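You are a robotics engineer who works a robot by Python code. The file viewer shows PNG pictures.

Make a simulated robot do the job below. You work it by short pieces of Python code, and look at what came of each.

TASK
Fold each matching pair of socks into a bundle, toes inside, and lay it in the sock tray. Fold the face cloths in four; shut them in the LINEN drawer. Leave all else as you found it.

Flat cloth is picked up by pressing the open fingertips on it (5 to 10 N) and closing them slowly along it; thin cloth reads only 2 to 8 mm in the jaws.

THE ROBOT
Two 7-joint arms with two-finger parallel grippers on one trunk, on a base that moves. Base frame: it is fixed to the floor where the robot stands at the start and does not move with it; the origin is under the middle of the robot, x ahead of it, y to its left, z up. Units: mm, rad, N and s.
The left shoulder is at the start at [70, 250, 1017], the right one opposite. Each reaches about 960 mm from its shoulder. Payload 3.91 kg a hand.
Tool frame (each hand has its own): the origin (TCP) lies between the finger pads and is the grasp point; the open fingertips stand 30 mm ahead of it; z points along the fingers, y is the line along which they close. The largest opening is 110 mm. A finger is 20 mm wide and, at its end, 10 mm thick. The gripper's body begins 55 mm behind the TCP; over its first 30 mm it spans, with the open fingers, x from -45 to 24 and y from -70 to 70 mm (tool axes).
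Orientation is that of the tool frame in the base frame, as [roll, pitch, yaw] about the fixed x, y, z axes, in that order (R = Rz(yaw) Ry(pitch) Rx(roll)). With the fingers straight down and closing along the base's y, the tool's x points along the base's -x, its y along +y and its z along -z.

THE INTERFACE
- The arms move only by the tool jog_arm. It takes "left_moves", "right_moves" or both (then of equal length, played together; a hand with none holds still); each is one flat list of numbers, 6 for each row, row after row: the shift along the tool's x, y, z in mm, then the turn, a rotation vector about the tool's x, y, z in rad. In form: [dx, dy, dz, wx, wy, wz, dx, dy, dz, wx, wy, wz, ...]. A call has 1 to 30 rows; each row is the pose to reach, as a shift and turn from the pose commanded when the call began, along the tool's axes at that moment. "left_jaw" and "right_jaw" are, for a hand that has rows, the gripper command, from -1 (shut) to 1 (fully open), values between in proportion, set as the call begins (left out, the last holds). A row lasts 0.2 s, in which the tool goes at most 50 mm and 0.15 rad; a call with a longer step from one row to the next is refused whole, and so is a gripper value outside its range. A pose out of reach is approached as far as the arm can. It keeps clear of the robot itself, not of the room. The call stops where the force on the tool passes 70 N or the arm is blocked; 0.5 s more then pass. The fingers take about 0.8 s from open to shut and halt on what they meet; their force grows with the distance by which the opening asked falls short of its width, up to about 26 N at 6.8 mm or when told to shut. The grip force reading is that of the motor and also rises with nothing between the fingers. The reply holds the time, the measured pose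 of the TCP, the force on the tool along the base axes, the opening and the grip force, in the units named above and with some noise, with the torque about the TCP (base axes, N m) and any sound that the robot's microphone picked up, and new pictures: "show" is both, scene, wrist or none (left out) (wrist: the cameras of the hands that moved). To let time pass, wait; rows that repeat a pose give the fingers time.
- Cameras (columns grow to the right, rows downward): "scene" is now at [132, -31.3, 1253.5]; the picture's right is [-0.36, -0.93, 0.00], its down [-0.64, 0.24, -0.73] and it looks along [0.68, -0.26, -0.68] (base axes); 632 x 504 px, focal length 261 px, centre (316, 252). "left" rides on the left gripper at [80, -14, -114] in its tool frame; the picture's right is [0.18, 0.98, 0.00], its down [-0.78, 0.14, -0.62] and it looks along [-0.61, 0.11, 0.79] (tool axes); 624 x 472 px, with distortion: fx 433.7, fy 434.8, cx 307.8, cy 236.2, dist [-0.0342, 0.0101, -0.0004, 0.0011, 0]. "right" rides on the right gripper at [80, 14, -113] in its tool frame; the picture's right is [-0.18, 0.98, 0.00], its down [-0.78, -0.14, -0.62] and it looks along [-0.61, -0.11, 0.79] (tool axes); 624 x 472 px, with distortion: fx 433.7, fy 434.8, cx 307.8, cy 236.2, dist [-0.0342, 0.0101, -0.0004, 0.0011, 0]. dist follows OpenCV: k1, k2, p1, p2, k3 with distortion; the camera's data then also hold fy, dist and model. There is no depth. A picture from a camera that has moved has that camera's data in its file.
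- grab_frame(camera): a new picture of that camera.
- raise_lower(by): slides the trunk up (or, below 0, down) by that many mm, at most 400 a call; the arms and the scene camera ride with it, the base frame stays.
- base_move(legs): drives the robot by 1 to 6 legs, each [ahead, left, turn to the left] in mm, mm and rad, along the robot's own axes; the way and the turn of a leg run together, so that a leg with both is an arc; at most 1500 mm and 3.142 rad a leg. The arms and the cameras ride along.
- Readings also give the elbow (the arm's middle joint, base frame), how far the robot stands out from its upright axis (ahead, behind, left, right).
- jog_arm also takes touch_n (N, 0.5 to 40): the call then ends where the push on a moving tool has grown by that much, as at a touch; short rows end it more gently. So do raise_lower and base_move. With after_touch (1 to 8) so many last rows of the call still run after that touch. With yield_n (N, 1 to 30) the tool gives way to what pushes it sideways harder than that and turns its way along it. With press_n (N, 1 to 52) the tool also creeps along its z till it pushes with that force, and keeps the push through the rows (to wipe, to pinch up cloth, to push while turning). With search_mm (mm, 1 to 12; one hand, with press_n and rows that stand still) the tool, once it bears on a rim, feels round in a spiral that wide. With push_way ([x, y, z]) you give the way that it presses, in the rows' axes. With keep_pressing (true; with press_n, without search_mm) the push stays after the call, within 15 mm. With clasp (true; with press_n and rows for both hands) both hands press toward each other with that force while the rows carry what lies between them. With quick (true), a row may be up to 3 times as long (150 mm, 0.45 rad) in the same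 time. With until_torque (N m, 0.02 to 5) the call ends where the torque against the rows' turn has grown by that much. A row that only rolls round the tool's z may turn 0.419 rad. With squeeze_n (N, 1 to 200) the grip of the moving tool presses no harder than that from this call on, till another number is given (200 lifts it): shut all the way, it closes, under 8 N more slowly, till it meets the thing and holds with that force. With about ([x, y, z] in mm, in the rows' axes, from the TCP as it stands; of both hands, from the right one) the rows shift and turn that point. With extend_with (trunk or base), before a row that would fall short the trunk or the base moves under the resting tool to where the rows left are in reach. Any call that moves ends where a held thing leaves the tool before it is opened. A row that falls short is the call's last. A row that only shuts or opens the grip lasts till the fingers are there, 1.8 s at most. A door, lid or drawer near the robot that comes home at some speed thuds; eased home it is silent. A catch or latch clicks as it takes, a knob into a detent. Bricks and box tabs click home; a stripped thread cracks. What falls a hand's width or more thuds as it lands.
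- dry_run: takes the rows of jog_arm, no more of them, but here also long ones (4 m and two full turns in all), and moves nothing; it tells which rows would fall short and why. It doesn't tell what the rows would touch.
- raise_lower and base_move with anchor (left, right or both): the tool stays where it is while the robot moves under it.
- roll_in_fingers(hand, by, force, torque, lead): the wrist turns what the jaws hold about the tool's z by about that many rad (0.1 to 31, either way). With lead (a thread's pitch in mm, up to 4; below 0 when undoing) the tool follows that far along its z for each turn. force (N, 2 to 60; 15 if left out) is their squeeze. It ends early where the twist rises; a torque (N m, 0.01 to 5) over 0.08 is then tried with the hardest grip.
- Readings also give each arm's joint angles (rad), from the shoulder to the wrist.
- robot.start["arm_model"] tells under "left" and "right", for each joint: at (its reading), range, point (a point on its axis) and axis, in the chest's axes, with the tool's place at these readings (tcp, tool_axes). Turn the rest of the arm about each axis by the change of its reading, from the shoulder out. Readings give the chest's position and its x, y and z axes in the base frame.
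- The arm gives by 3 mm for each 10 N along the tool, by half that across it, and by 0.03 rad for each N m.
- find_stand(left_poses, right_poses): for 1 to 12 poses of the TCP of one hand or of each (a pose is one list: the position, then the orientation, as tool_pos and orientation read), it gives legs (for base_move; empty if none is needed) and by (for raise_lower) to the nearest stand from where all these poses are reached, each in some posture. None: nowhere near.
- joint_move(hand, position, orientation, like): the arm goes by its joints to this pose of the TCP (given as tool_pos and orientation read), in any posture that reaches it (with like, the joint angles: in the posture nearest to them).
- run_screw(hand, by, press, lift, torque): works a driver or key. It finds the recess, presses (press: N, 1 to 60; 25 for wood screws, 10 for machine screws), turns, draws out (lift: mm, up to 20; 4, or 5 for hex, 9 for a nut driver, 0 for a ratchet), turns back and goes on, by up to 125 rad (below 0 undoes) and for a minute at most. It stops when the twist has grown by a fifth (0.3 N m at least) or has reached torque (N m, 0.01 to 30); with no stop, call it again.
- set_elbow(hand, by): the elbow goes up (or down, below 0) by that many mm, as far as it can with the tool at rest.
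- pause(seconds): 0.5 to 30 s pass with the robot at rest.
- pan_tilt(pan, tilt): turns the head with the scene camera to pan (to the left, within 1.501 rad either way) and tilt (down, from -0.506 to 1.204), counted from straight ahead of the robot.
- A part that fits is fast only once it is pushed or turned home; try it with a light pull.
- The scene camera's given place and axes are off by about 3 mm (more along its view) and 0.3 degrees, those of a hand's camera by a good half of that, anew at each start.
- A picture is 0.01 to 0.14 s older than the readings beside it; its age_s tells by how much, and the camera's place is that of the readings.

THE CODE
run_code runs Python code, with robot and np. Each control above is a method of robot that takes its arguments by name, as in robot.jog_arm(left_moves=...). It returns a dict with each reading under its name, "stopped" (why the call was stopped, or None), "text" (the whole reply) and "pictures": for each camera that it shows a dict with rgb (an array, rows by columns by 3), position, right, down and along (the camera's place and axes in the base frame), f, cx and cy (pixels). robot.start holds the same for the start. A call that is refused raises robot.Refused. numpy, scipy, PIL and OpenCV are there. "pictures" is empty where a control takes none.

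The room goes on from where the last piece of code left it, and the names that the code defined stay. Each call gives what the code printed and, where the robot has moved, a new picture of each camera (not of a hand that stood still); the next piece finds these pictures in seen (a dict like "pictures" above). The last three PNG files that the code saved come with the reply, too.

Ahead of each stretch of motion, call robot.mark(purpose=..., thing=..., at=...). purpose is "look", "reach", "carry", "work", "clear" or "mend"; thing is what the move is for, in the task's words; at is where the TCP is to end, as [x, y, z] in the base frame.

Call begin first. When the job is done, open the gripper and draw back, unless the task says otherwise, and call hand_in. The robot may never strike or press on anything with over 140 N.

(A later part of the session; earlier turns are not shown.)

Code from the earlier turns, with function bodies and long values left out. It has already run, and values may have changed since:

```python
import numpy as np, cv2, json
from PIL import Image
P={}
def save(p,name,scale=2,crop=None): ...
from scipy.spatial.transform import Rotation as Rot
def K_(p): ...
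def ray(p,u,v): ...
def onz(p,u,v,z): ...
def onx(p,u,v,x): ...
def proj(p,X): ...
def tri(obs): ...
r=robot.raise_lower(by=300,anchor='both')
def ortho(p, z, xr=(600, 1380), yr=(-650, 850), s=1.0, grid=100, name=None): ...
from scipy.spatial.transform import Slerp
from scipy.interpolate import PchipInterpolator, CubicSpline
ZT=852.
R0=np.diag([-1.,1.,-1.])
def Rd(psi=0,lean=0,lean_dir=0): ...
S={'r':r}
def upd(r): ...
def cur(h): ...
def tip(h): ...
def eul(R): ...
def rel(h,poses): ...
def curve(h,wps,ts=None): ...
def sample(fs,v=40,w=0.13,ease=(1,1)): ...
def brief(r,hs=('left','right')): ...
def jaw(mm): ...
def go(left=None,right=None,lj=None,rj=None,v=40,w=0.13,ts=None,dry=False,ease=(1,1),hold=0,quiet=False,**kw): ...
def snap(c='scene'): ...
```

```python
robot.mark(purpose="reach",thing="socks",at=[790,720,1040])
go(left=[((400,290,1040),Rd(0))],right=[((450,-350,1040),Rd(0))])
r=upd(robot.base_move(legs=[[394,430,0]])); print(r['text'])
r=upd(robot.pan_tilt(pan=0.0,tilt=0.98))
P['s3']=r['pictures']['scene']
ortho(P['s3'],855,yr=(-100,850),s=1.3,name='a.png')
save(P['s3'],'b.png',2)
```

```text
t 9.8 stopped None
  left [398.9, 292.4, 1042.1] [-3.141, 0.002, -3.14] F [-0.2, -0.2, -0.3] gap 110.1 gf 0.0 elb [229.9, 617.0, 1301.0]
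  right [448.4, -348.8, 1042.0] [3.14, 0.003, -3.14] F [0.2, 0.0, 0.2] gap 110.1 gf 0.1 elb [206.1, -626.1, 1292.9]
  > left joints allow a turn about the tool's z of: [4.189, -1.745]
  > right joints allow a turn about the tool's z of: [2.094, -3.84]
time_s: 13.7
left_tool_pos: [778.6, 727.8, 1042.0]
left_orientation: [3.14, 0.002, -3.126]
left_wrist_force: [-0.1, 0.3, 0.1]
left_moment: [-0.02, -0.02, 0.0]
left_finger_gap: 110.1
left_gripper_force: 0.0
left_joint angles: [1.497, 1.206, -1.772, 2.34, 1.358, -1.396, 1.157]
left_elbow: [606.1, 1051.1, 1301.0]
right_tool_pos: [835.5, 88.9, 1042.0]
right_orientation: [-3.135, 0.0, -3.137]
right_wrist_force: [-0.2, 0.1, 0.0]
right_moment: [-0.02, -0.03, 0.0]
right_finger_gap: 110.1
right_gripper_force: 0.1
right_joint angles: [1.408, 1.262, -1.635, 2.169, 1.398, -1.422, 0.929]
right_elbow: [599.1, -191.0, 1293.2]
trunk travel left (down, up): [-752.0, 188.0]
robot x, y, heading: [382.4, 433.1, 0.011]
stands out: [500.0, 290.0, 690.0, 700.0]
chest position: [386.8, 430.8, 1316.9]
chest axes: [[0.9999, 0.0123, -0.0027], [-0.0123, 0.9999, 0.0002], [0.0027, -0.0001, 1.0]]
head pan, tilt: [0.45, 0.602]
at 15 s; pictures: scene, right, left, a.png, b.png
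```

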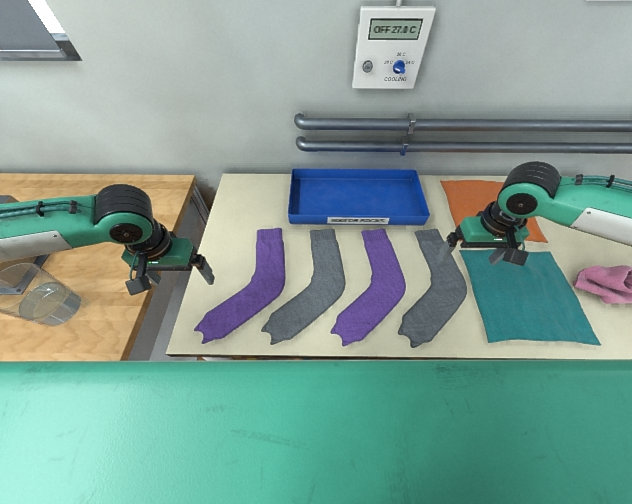

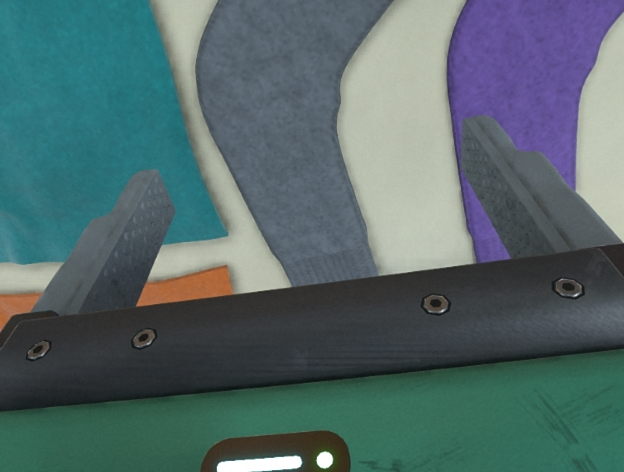

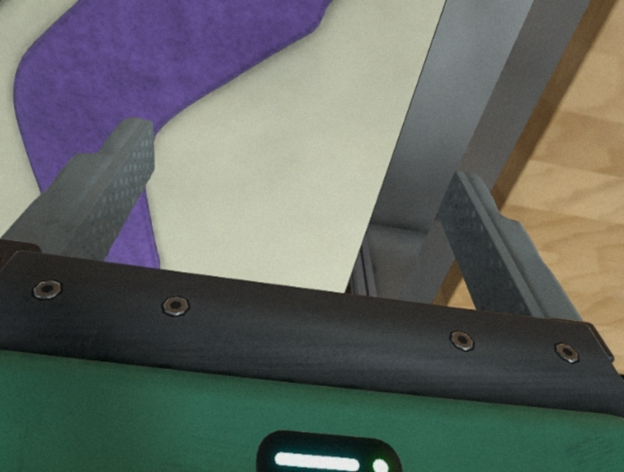

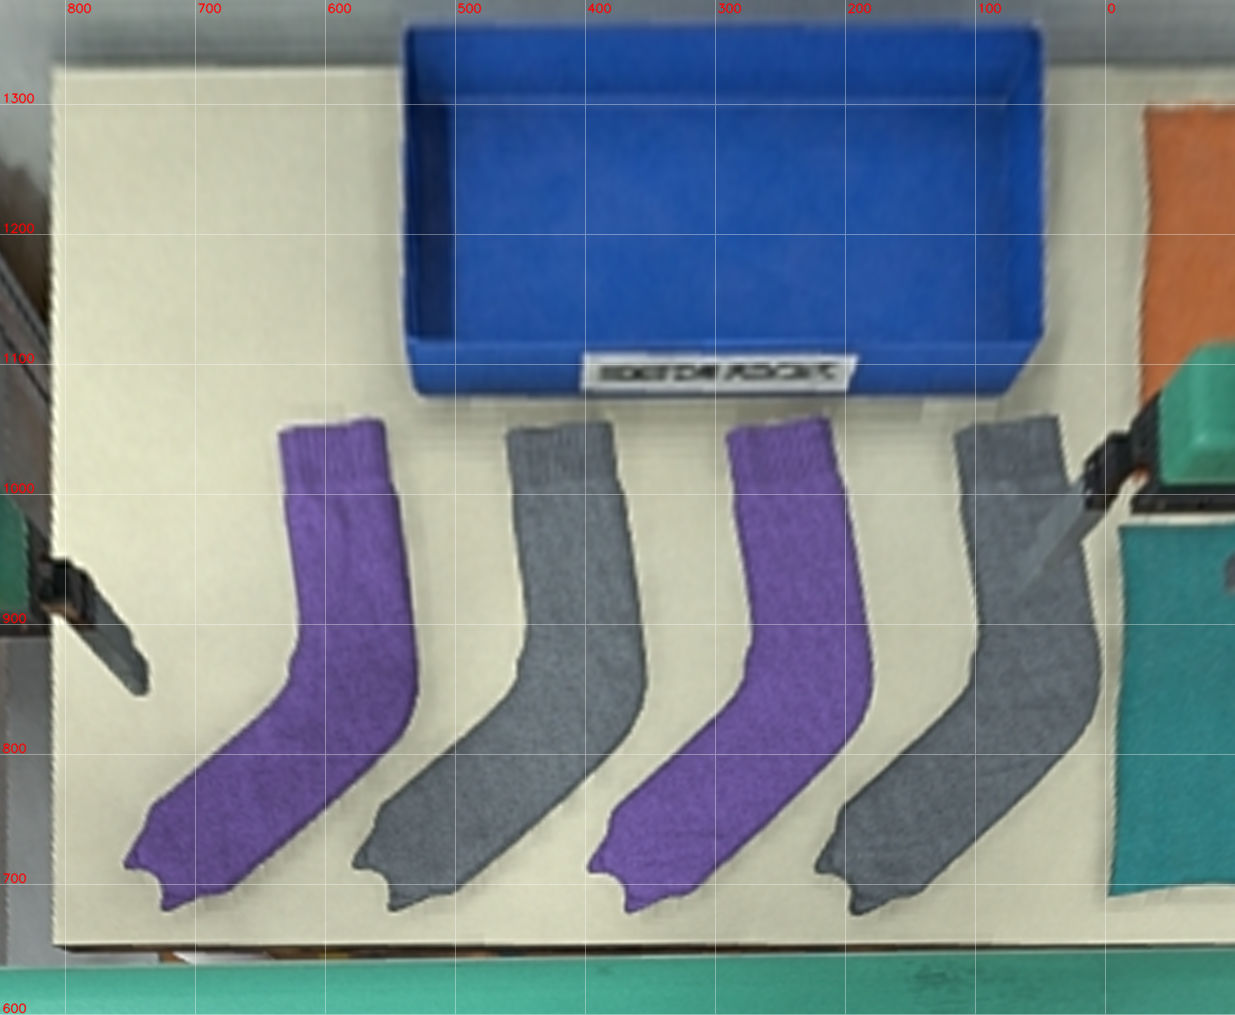

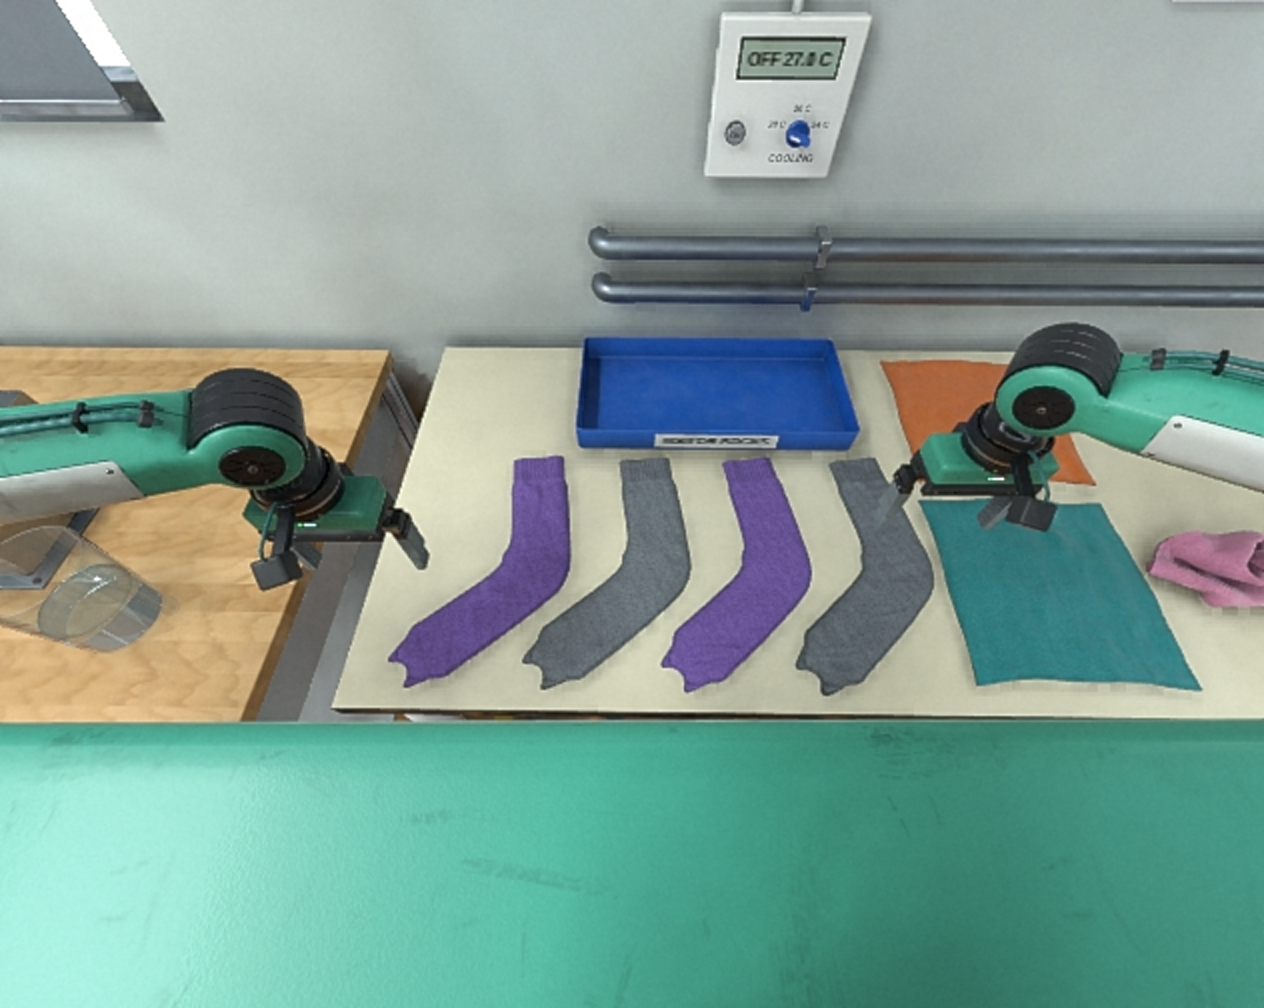

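```python
def topmap(p,z,xr,yr,s=1.0):
    return ortho(p,z,xr,yr,s,grid=0)
xr,yr=(660,1072),(-10,790)
im=topmap(P['s3'],855,xr,yr)
def at(im,x,y,xr,yr,k=10,s=1): 
    v=int((xr[1]-x)*s);u=int((yr[1]-y)*s); return im[v-k:v+k,u-k:u+k].reshape(-1,3).mean(0)
for nm,y in (('purple A',590),('grey A',415),('purple B',240),('grey B',62)):
    print(nm,at(im,870,y-10,xr,yr),at(im,760,y+80,xr,yr),'table',at(im,930,y+85,xr,yr))
mask=(im[...,1]<160).astype(np.uint8)
n,lab,st,cen=cv2.connectedComponentsWithStats(mask)
for i in range(1,n):
    if st[i,4]<5000: continue
    m=lab==i; print('area',st[i,4],'centre',xr[1]-cen[i,1],yr[1]-cen[i,0])
    for x in (1045,1020,950,900,850,800,760,730,712):
        us=np.where(m[int(xr[1]-x)])[0]
        if len(us): print('   x',x,'y',yr[1]-us.max(),yr[1]-us.min(),'mid',yr[1]-us.mean())
def u(deg): a=np.radians(deg); return np.array([np.cos(a),np.sin(a),0])
def V(x,y,h): return np.array([x,y,ZT+30+h],float)   # TCP with the fingertips h above the table
go(left=[(V(750,400,130),Rd(25)),(V(735,167,14),Rd(44))],right=[(V(960,80,110),Rd(60)),(V(1012,71,14),Rd(96))],dry=True)
```

```text
purple A [ 95.4  76.6 136.3] [ 96.   76.8 137.6] table [214.7 215.5 190. ]
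grey A [107.4 117.6 123.7] [ 96.8 105.6 111.1] table [198.7 199.1 175.3]
purple B [103.7  83.9 149.9] [105.9  85.5 152.7] table [200.5 202.3 178.2]
grey B [ 94.6 104.3 110.6] [ 90.7  99.6 105.3] table [192.3 193.9 170.5]
area 123389 centre 876.9550446149981 261.7416139202036
   x 1045 y -9 463 mid 239.56630824372758
   x 1020 y -9 460 mid 222.5283687943263
   x 950 y 16 451 mid 233.52962962962965
   x 900 y 8 445 mid 226.36630036630038
   x 850 y 3 458 mid 230.45141065830717
   x 800 y 31 511 mid 270.90025575447567
   x 760 y 70 559 mid 314.42716049382716
   x 730 y 102 574 mid 337.9083094555874
   x 712 y 122 578 mid 348.5876623376623
area 38350 centre 858.767666232073 615.2852411994785
   x 1045 y 552 636 mid 594.0
   x 1020 y 549 633 mid 591.0
   x 950 y 536 626 mid 581.0
   x 900 y 531 621 mid 576.0
   x 850 y 527 634 mid 580.5
   x 800 y 553 687 mid 620.0
   x 760 y 595 735 mid 665.0
   x 730 y 630 749 mid 689.5
   x 712 y 644 754 mid 700.8878504672897
18 rows; dry: every row is in reach
at 15 s; pictures: scene
```

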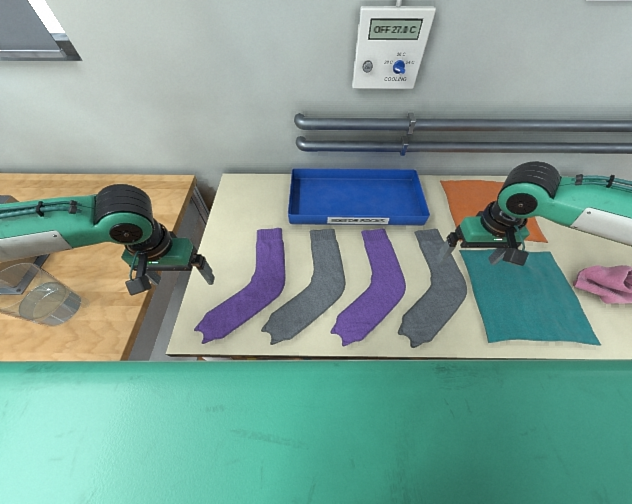

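```python
robot.mark(purpose="reach",thing="right grey sock (toe and cuff)",at=list(V(735,167,3)))
r=go(left=[(V(750,400,130),Rd(25)),(V(738,195,60),Rd(42)),(V(735,167,16),Rd(44))],right=[(V(950,80,130),Rd(50)),(V(1005,72,60),Rd(92)),(V(1012,71,16),Rd(96))],lj=56,rj=56,ts=[0.5,0.85,1],v=45)
P['s4']=snap(); save(P['s4'],'a.png',3,(280,130,560,400))
```

```text
t 18.9 stopped None
  left [734.4, 166.4, 898.3] [-3.141, -0.003, -2.374] F [0.3, -0.1, 0.1] gap 55.7 gf 0.1 elb [781.0, 532.0, 1149.9]
  right [1011.9, 70.4, 897.8] [-3.141, 0.002, -1.468] F [-0.2, 0.2, 0.1] gap 56.3 gf 0.0 elb [718.0, -109.2, 1234.0]
  > left joints allow a turn about the tool's z of: [5.585, -0.524]
  > right joints allow a turn about the tool's z of: [4.014, -1.92]
at 19 s; pictures: scene, right, left, a.png
```

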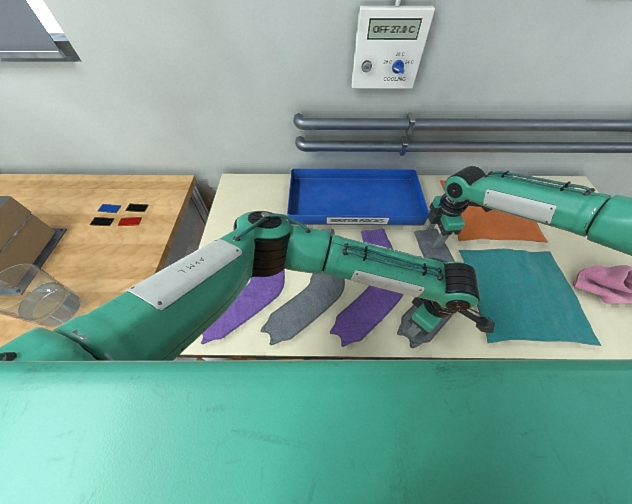

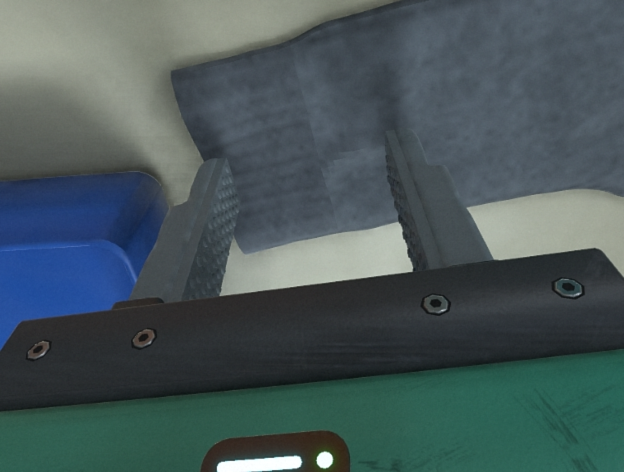

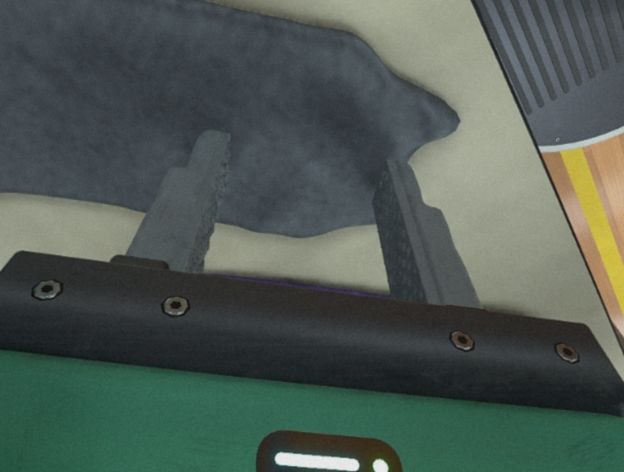

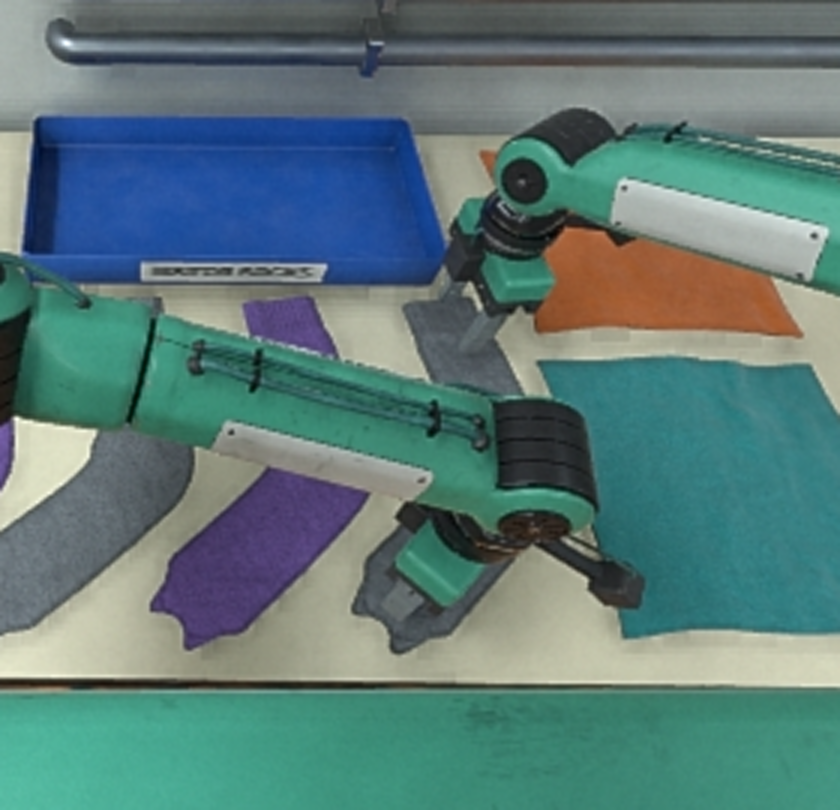

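```python
def foot(im,p,c,R,gap,z,col=(255,255,0),sc=1):
    for s in (-1,1):
        q=[np.array([c[0],c[1],z])+a*R[:,0]*[1,1,0]+s*b*R[:,1]*[1,1,0] for a,b in ((-10,gap/2),(10,gap/2),(10,gap/2+10),(-10,gap/2+10))]
        cv2.polylines(im,[(proj(p,q)*sc).round().astype(np.int32)],True,col,1,cv2.LINE_AA)
def wrists(z=ZT+5,name='w.png',hs=('left','right'),rng=110):
    out=[]
    for h in hs:
        p=snap(h); c=tip(h); R=cur(h)[1]
        xr=(c[0]-rng,c[0]+rng); yr=(c[1]-rng,c[1]+rng); s=300/rng
        im=ortho(p,z,xr,yr,s,grid=20)[:599,:599].copy()
        g=S['r'][h+'_finger_gap']
        for sg in (-1,1):
            q=np.array([c+a*R[:,0]+sg*b*R[:,1] for a,b in ((-10,g/2),(10,g/2),(10,g/2+10),(-10,g/2+10))])
            cv2.polylines(im,[np.stack([(yr[1]-q[:,1])*s,(xr[1]-q[:,0])*s],1).round().astype(np.int32)],True,(255,255,0),1,cv2.LINE_AA)
        out.append(im)
    Image.fromarray(np.hstack(out)).save(name)
wrists()
```

```text
at 19 s; pictures: w.png
```

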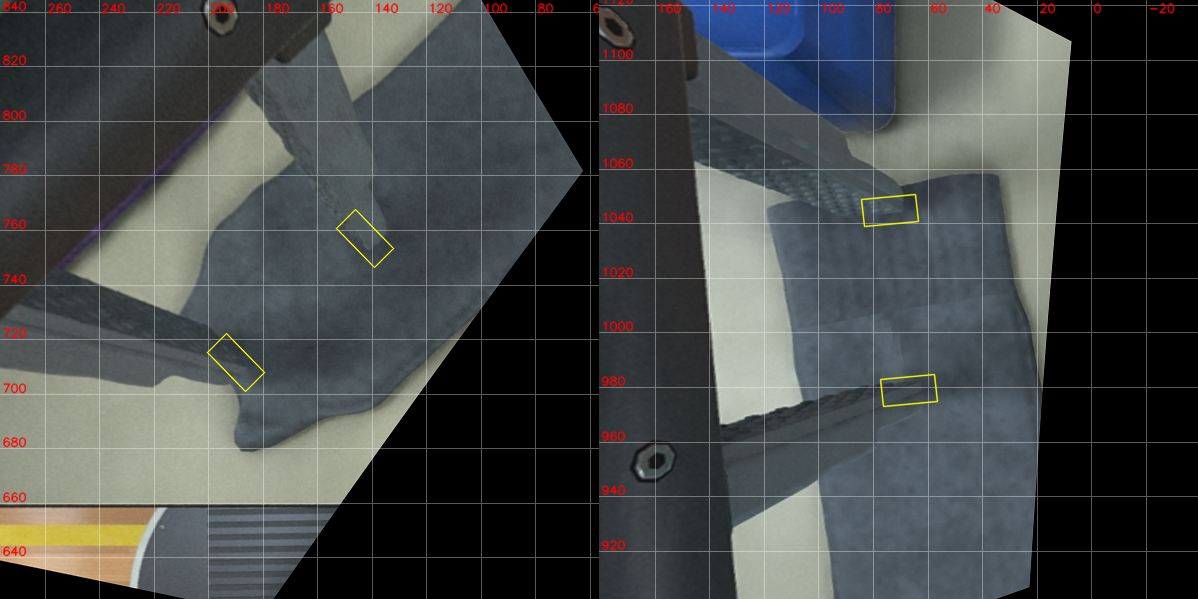

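```python
def press(hs,n=7,rows=4,**kw):
    r=upd(robot.jog_arm(**{h+'_moves':[0.]*(6*rows) for h in hs},press_n=n,**kw)); brief(r,hs); return r
robot.mark(purpose="reach",thing="right grey sock (pinch toe and cuff)",at=list(V(735,167,3)))
r=press(('left','right'),7,6)
print(r['text'])
```

```text
t 20.5 stopped None
  left [733.9, 165.9, 884.1] [-3.14, -0.004, -2.375] F [0.0, 0.0, 1.0] gap 55.7 gf 0.0 elb [777.0, 531.0, 1143.1]
  right [1011.8, 70.5, 882.6] [-3.14, 0.002, -1.468] F [-0.1, -0.8, 2.9] gap 56.3 gf 0.0 elb [719.8, -105.1, 1226.1]
  > left_mean force: [-0.07, -0.06, 0.01]
  > right_mean force: [0.04, -0.11, 0.46]
  > left joints allow a turn about the tool's z of: [1.92, -0.524]
  > right joints allow a turn about the tool's z of: [4.014, -1.92]
time_s: 20.5
left_tool_pos: [733.9, 165.9, 884.1]
left_orientation: [-3.14, -0.004, -2.375]
left_wrist_force: [0.0, 0.0, 1.0]
left_mean force: [-0.07, -0.06, 0.01]
left_moment: [0.0, -0.04, 0.0]
left_finger_gap: 55.7
left_gripper_force: 0.0
left_joint angles: [1.089, -0.349, -1.806, 1.323, 1.141, -1.407, 2.517]
left_elbow: [777.0, 531.0, 1143.1]
right_tool_pos: [1011.8, 70.5, 882.6]
right_orientation: [-3.14, 0.002, -1.468]
right_wrist_force: [-0.1, -0.8, 2.9]
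right_mean force: [0.04, -0.11, 0.46]
right_moment: [0.02, -0.03, -0.01]
right_finger_gap: 56.3
right_gripper_force: 0.0
right_joint angles: [1.241, 0.86, -1.705, 1.412, 1.403, -1.159, -1.061]
right_elbow: [719.8, -105.1, 1226.1]
left joints allow a turn about the tool's z of: [1.92, -0.524]
right joints allow a turn about the tool's z of: [4.014, -1.92]
trunk travel left (down, up): [-752.0, 188.0]
robot x, y, heading: [382.3, 433.1, 0.011]
stands out: [680.0, 290.0, 320.0, 620.0]
chest position: [387.7, 428.0, 1317.3]
chest axes: [[0.9999, 0.0122, -0.0034], [-0.0122, 0.9999, 0.0022], [0.0034, -0.0022, 1.0]]
head pan, tilt: [0.0, 0.981]
at 21 s; pictures: scene, right, left
```

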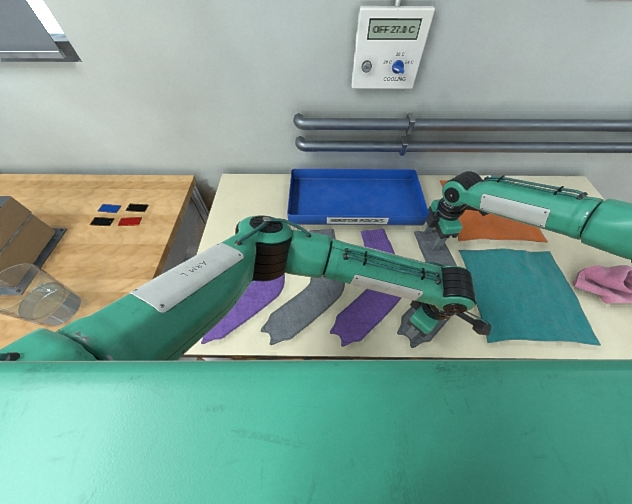

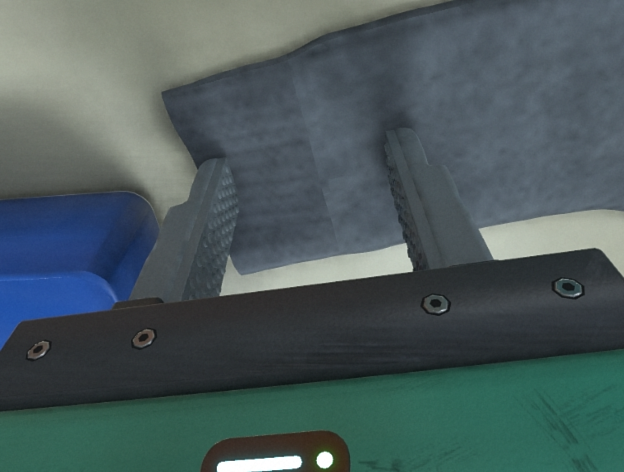

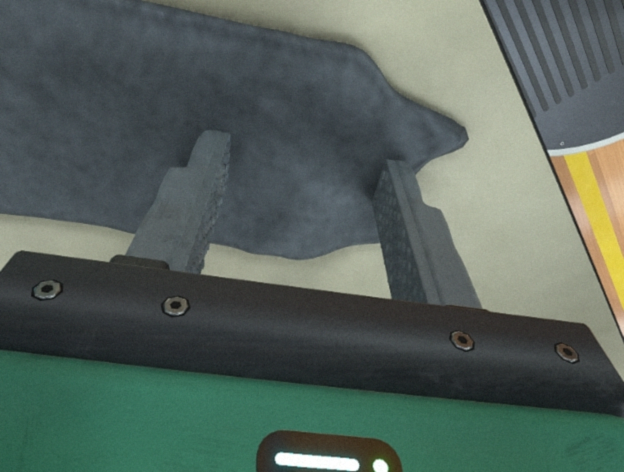

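```python
r=press(('left','right'),7,5)
def close_rows(h,d,n=6,still=2):
    Q=cur(h)[1]; out=[]
    for i in list(range(1,n+1))+[n]*still:
        out+=list(Q.T@(np.array(d,float)*i/n))+[0,0,0]
    return [float(x) for x in out]
r=upd(robot.jog_arm(left_moves=close_rows('left',-22*u(134)),right_moves=close_rows('right',-22*u(6)),left_jaw=-1,right_jaw=-1,press_n=7,squeeze_n=7)); brief(r)
```

```text
t 21.7 stopped None
  left [733.9, 166.0, 883.4] [-3.138, -0.001, -2.374] F [0.8, 0.7, 7.1] gap 55.7 gf 0.0 elb [777.1, 530.0, 1142.0]
  right [1012.0, 70.7, 882.2] [-3.138, 0.0, -1.468] F [-1.2, -1.1, 7.3] gap 56.0 gf 0.0 elb [720.1, -105.0, 1225.0]
  > left_mean force: [0.62, 0.39, 5.71]
  > right_mean force: [-1.01, -0.93, 5.77]
  > left joints allow a turn about the tool's z of: [1.745, -0.524]
  > right joints allow a turn about the tool's z of: [4.014, -1.92]
t 25.6 stopped None
  left [748.9, 149.9, 883.5] [-3.135, -0.004, -2.375] F [0.6, -1.7, 6.2] gap 4.2 gf 23.1 elb [771.0, 516.1, 1143.8]
  right [990.7, 68.3, 882.0] [-3.136, 0.0, -1.466] F [0.1, 0.3, 8.4] gap 4.2 gf 20.2 elb [706.1, -118.0, 1227.0]
  > left_mean force: [0.31, -0.48, 6.2]
  > right_mean force: [0.48, 0.15, 7.59]
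  > left joints allow a turn about the tool's z of: [0.698, -0.524]
  > right joints allow a turn about the tool's z of: [4.014, -1.92]
at 26 s; pictures: scene, right, left
```

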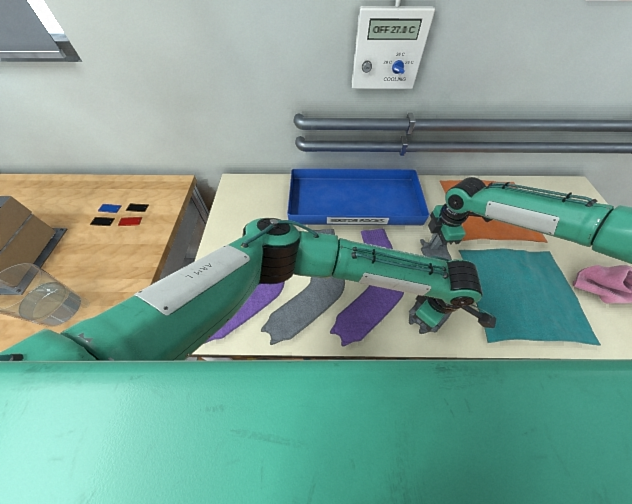

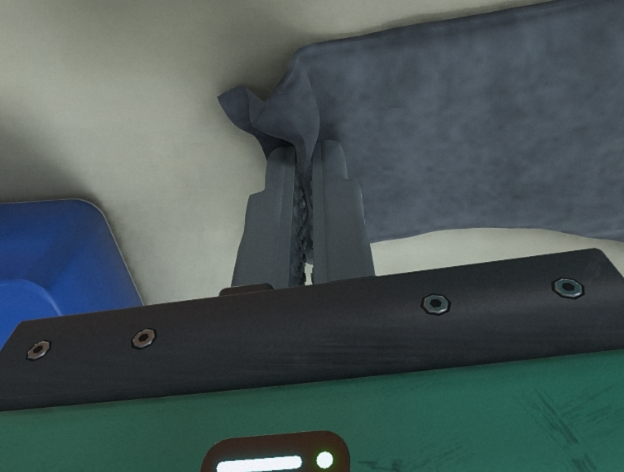

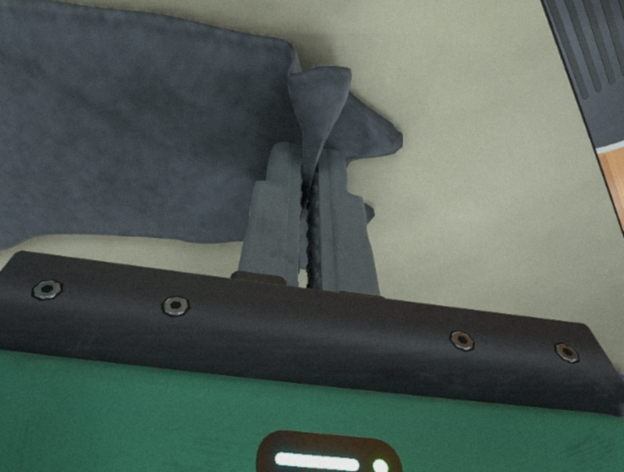

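```python
robot.mark(purpose="carry",thing="grey sock onto its mate",at=list(V(752,505,8)))
perp=np.array([-0.32,-0.947,0])
TL=V(752,505,0);TR=V(989,414,0)
pl=cur('left')[0];pr=cur('right')[0]
up=lambda h:np.array([0,0,h],float)
r=go(left=[(pl+up(60)+[0,4,0],None),(pl+up(135)+[0,70,0],None),(TL+60*perp+up(130),None)],
     right=[(pr+up(60)+[0,4,0],None),(pr+up(135)+[0,70,0],None),(TR+60*perp+up(130),None)],v=30,squeeze_n=200)
P['s5']=snap(); save(P['s5'],'a.png',3,(180,130,480,400))
```

```text
t 29.7 stopped None
  left [733.9, 448.0, 1011.3] [-3.14, -0.002, -2.377] F [0.2, 0.0, 0.0] gap 4.2 gf 23.0 elb [811.1, 810.1, 1200.0]
  right [969.6, 357.8, 1008.1] [-3.138, 0.002, -1.468] F [-0.3, -0.1, -0.1] gap 4.2 gf 19.0 elb [817.0, 21.0, 1251.9]
  > left joints allow a turn about the tool's z of: [5.76, -0.524]
  > right joints allow a turn about the tool's z of: [3.491, -2.443]
at 30 s; pictures: scene, right, left, a.png
```

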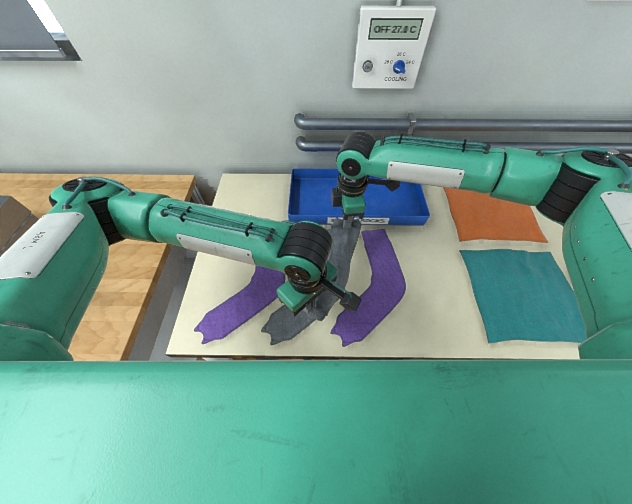

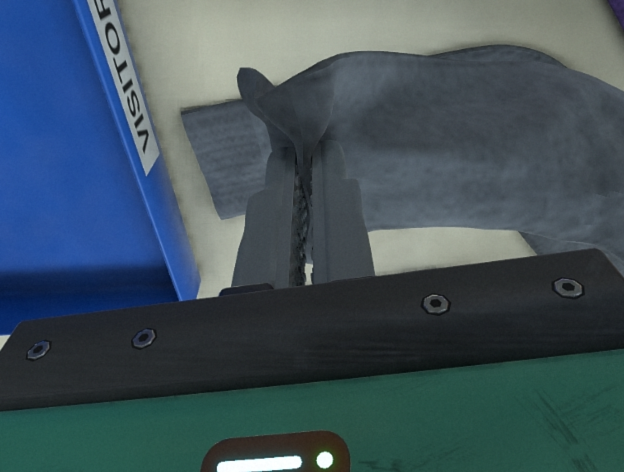

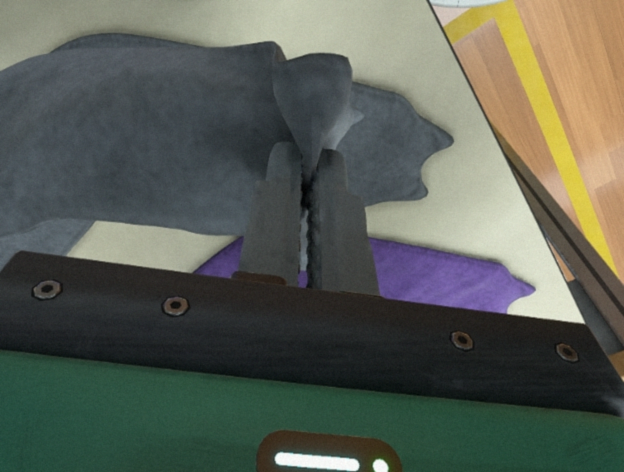

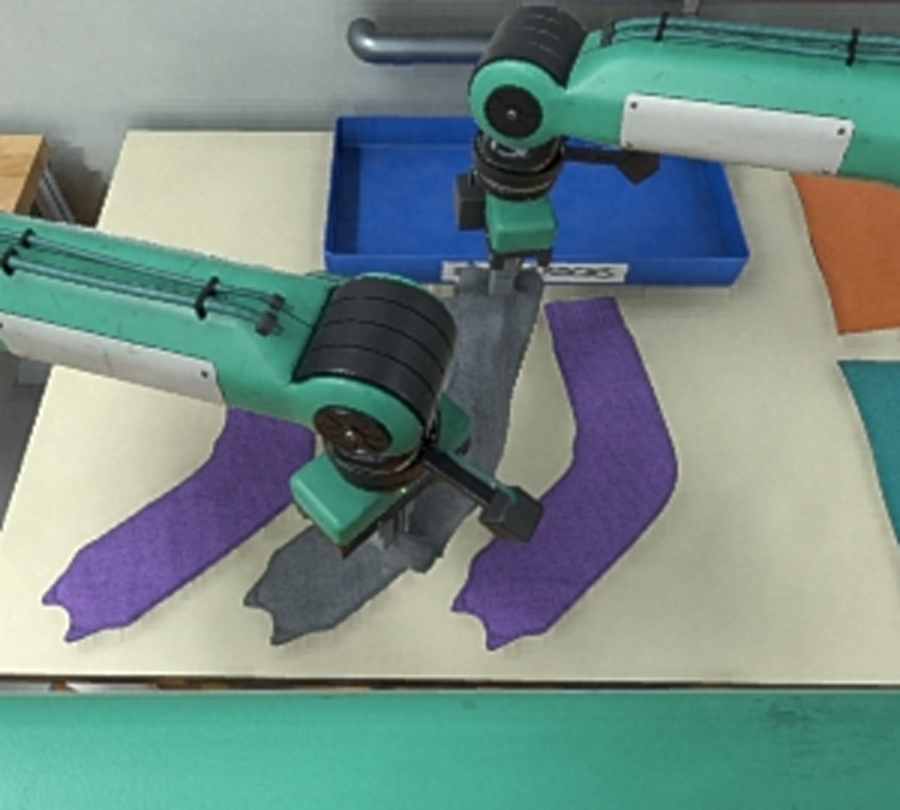

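```python
pr_=snap('right');pl_=snap('left')
for z in (880,900,920,940):
    print(z,'scene',[onz(P['s5'],180+a/3,130+b/3,z)[:2] for a,b in ((520,370),(510,410),(500,455),(485,490))],
      'R',[onz(pr_,a,b,z)[:2] for a,b in ((440,56),(500,58),(560,66),(620,88))],'L',[onz(pl_,a,b,z)[:2] for a,b in ((10,68),(60,53),(130,48))])
```

```text
880 scene [array([942.1, 325.9]), array([895.7, 338.6]), array([846.9, 350.9]), array([811.2, 366.3])] R [array([898.6, 349.5]), array([866.2, 352.8]), array([832.5, 359.2]), array([795.1, 373.8])] L [array([863.9, 343.8]), array([834.2, 355.9]), array([801.2, 377.2])]
900 scene [array([929. , 329.1]), array([883.9, 341.5]), array([836.7, 353.3]), array([802.1, 368.3])] R [array([904. , 343.6]), array([874.2, 346.6]), array([843.3, 352.5]), array([809. , 365.9])] L [array([849.4, 347.1]), array([822.1, 358.2]), array([791.8, 377.7])]
920 scene [array([915.8, 332.4]), array([872.2, 344.4]), array([826.4, 355.8]), array([792.9, 370.4])] R [array([909.3, 337.7]), array([882.3, 340.4]), array([854.2, 345.8]), array([823. , 357.9])] L [array([834.9, 350.4]), array([810.1, 360.5]), array([782.4, 378.2])]
940 scene [array([902.6, 335.6]), array([860.4, 347.2]), array([816.1, 358.3]), array([783.7, 372.4])] R [array([914.7, 331.8]), array([890.3, 334.2]), array([865., 339.]), array([836.9, 350. ])] L [array([820.4, 353.6]), array([798. , 362.7]), array([773.1, 378.8])]
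at 30 s; pictures: none, as the robot has not moved
```

```python
robot.mark(purpose="carry",thing="grey sock onto its mate",at=list(V(752,505,7)))
r=go(left=[(TL+55*perp+up(75),None),(TL+25*perp+up(35),None),(TL+up(7),None)],
     right=[(TR+55*perp+up(75),None),(TR+25*perp+up(35),None),(TR+up(7),None)],v=18)
P['s6']=snap(); save(P['s6'],'a.png',3,(180,130,480,400)); wrists(rng=150)
```

```text
t 32.5 stopped None
  left [751.8, 505.6, 889.5] [-3.138, 0.0, -2.377] F [0.0, -0.5, 1.5] gap 4.2 gf 23.4 elb [768.2, 868.0, 1159.1]
  right [987.9, 413.7, 888.8] [-3.138, 0.0, -1.466] F [-0.3, -0.1, 1.0] gap 4.2 gf 20.0 elb [826.0, 96.0, 1190.1]
  > left joints allow a turn about the tool's z of: [5.76, -1.222]
  > right joints allow a turn about the tool's z of: [4.189, -2.443]
at 33 s; pictures: scene, right, left, a.png, w.png
```

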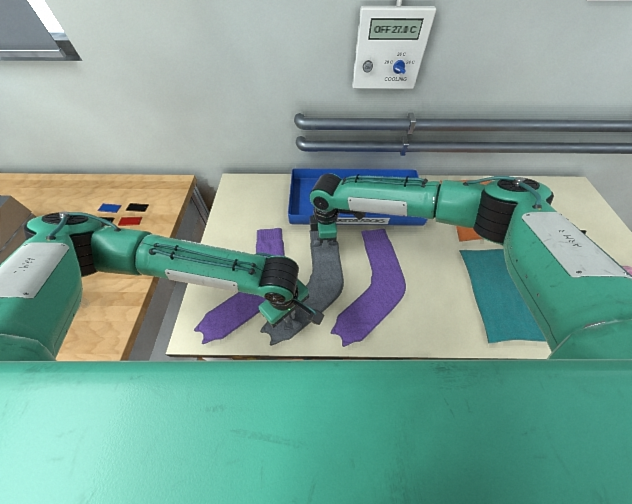

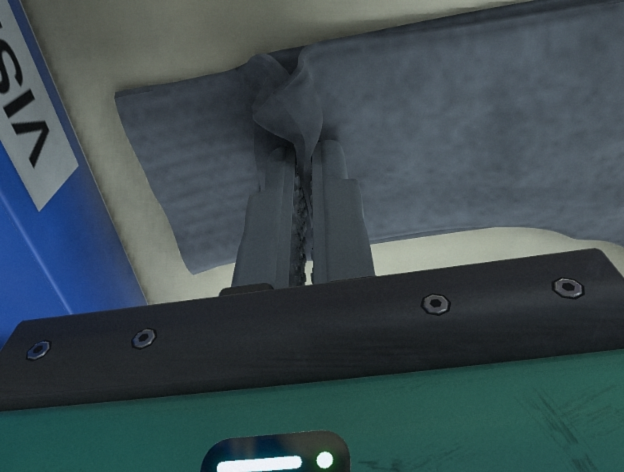

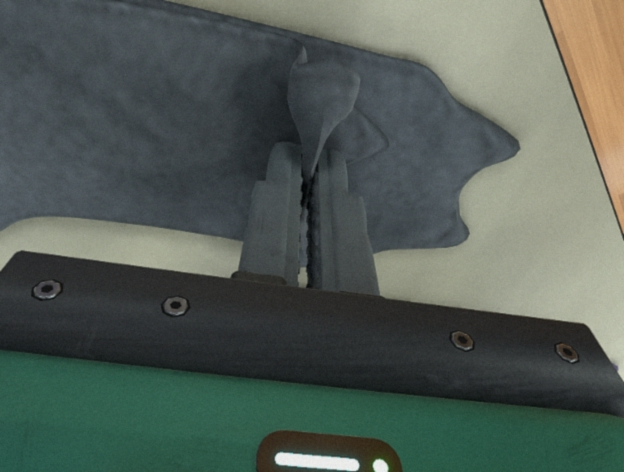

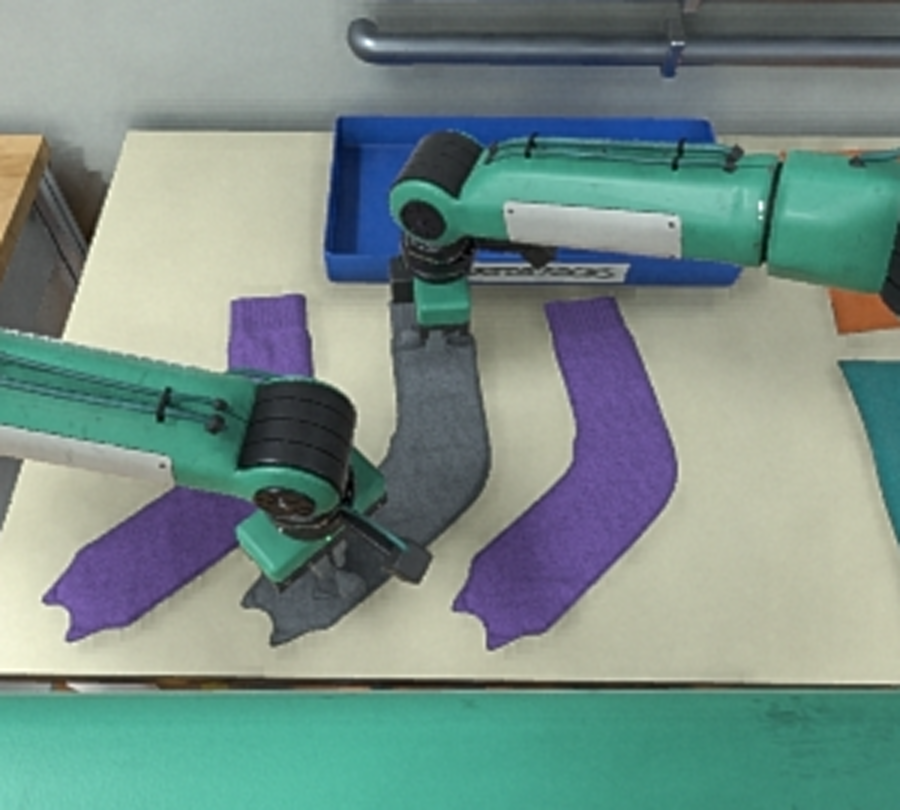

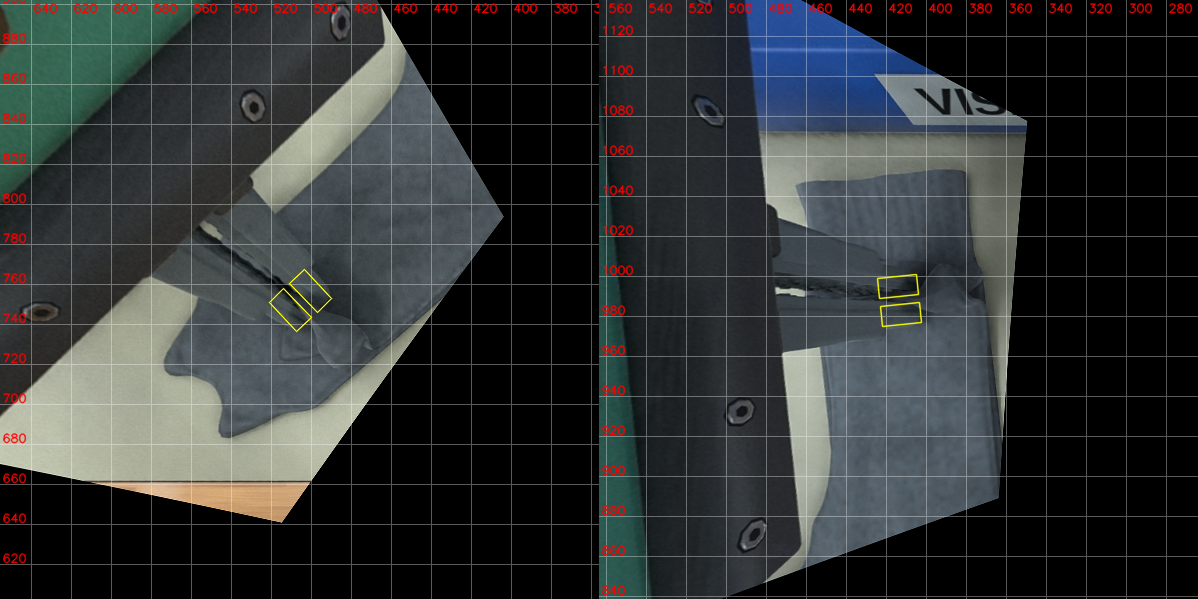

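```python
def rows_abs(h,ds):
    Q=cur(h)[1]; out=[]
    for d in ds: out+=list(Q.T@np.array(d,float))+[0,0,0]
    return [float(x) for x in out]
robot.mark(purpose="reach",thing="toes of both grey socks; smooth the cuff",at=list(V(737,523,12)))
a=u(6);b=u(131)
r=upd(robot.jog_arm(right_moves=rows_abs('right',[16*a-up(1),25*a-up(1.5),25*a-up(1.5)]),
                    left_moves=rows_abs('left',[14*b+up(5),23*b+up(6),23*b+up(6)]),right_jaw=jaw(56),left_jaw=jaw(56)))
brief(r); wrists()
```

```text
t 33.7 stopped None
  left [736.8, 523.4, 895.2] [-3.138, -0.002, -2.375] F [0.1, -0.1, 0.0] gap 56.3 gf 0.1 elb [757.9, 885.1, 1162.0]
  right [1012.8, 416.9, 886.8] [3.142, 0.0, -1.468] F [-0.4, -0.2, 0.7] gap 56.3 gf 0.2 elb [829.0, 110.9, 1188.8]
  > left joints allow a turn about the tool's z of: [5.934, -1.222]
  > right joints allow a turn about the tool's z of: [3.665, -2.443]
at 34 s; pictures: scene, right, left, w.png
```

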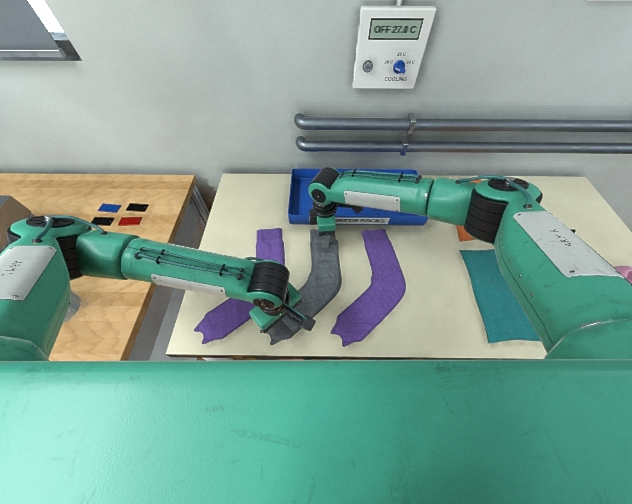

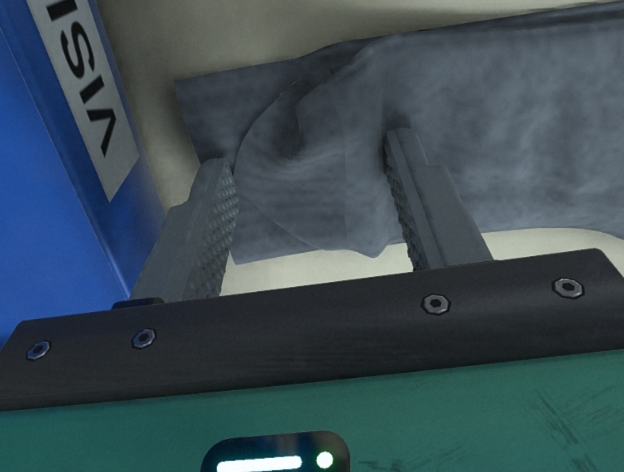

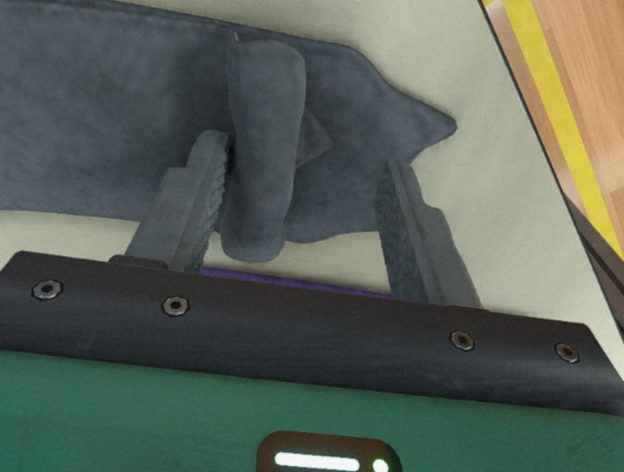

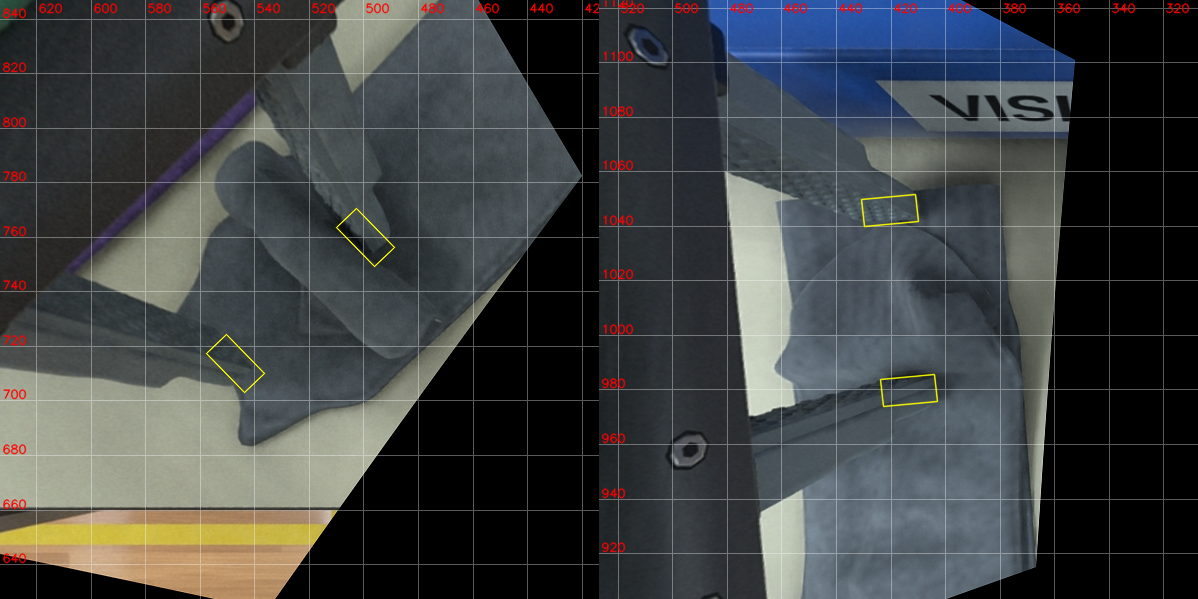

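```python
robot.mark(purpose="reach",thing="toes of both grey socks",at=list(V(752,506,2)))
r=press(('left',),7,8)
r=upd(robot.jog_arm(left_moves=close_rows('left',-22*u(134)),left_jaw=-1,press_n=7,squeeze_n=7)); brief(r,('left',))
```

```text
t 35.6 stopped None
  left [736.7, 523.1, 884.5] [-3.134, -0.002, -2.377] F [-0.1, 1.0, 5.9] gap 56.0 gf 0.1 elb [755.0, 884.9, 1156.0]
  > left_mean force: [0.1, 0.33, 2.21]
  > right_mean force: [-0.4, -0.04, 0.55]
  > left joints allow a turn about the tool's z of: [5.934, -1.396]
t 38.1 stopped None
  left [752.6, 505.9, 884.6] [-3.135, 0.002, -2.375] F [1.3, -0.9, 6.1] gap 20.8 gf 1.1 elb [763.8, 868.0, 1153.9]
  > left_mean force: [0.56, -0.02, 6.86]
  > right_mean force: [-0.3, 0.02, 0.53]
  > left joints allow a turn about the tool's z of: [5.76, -1.396]
at 38 s; pictures: scene, left
```

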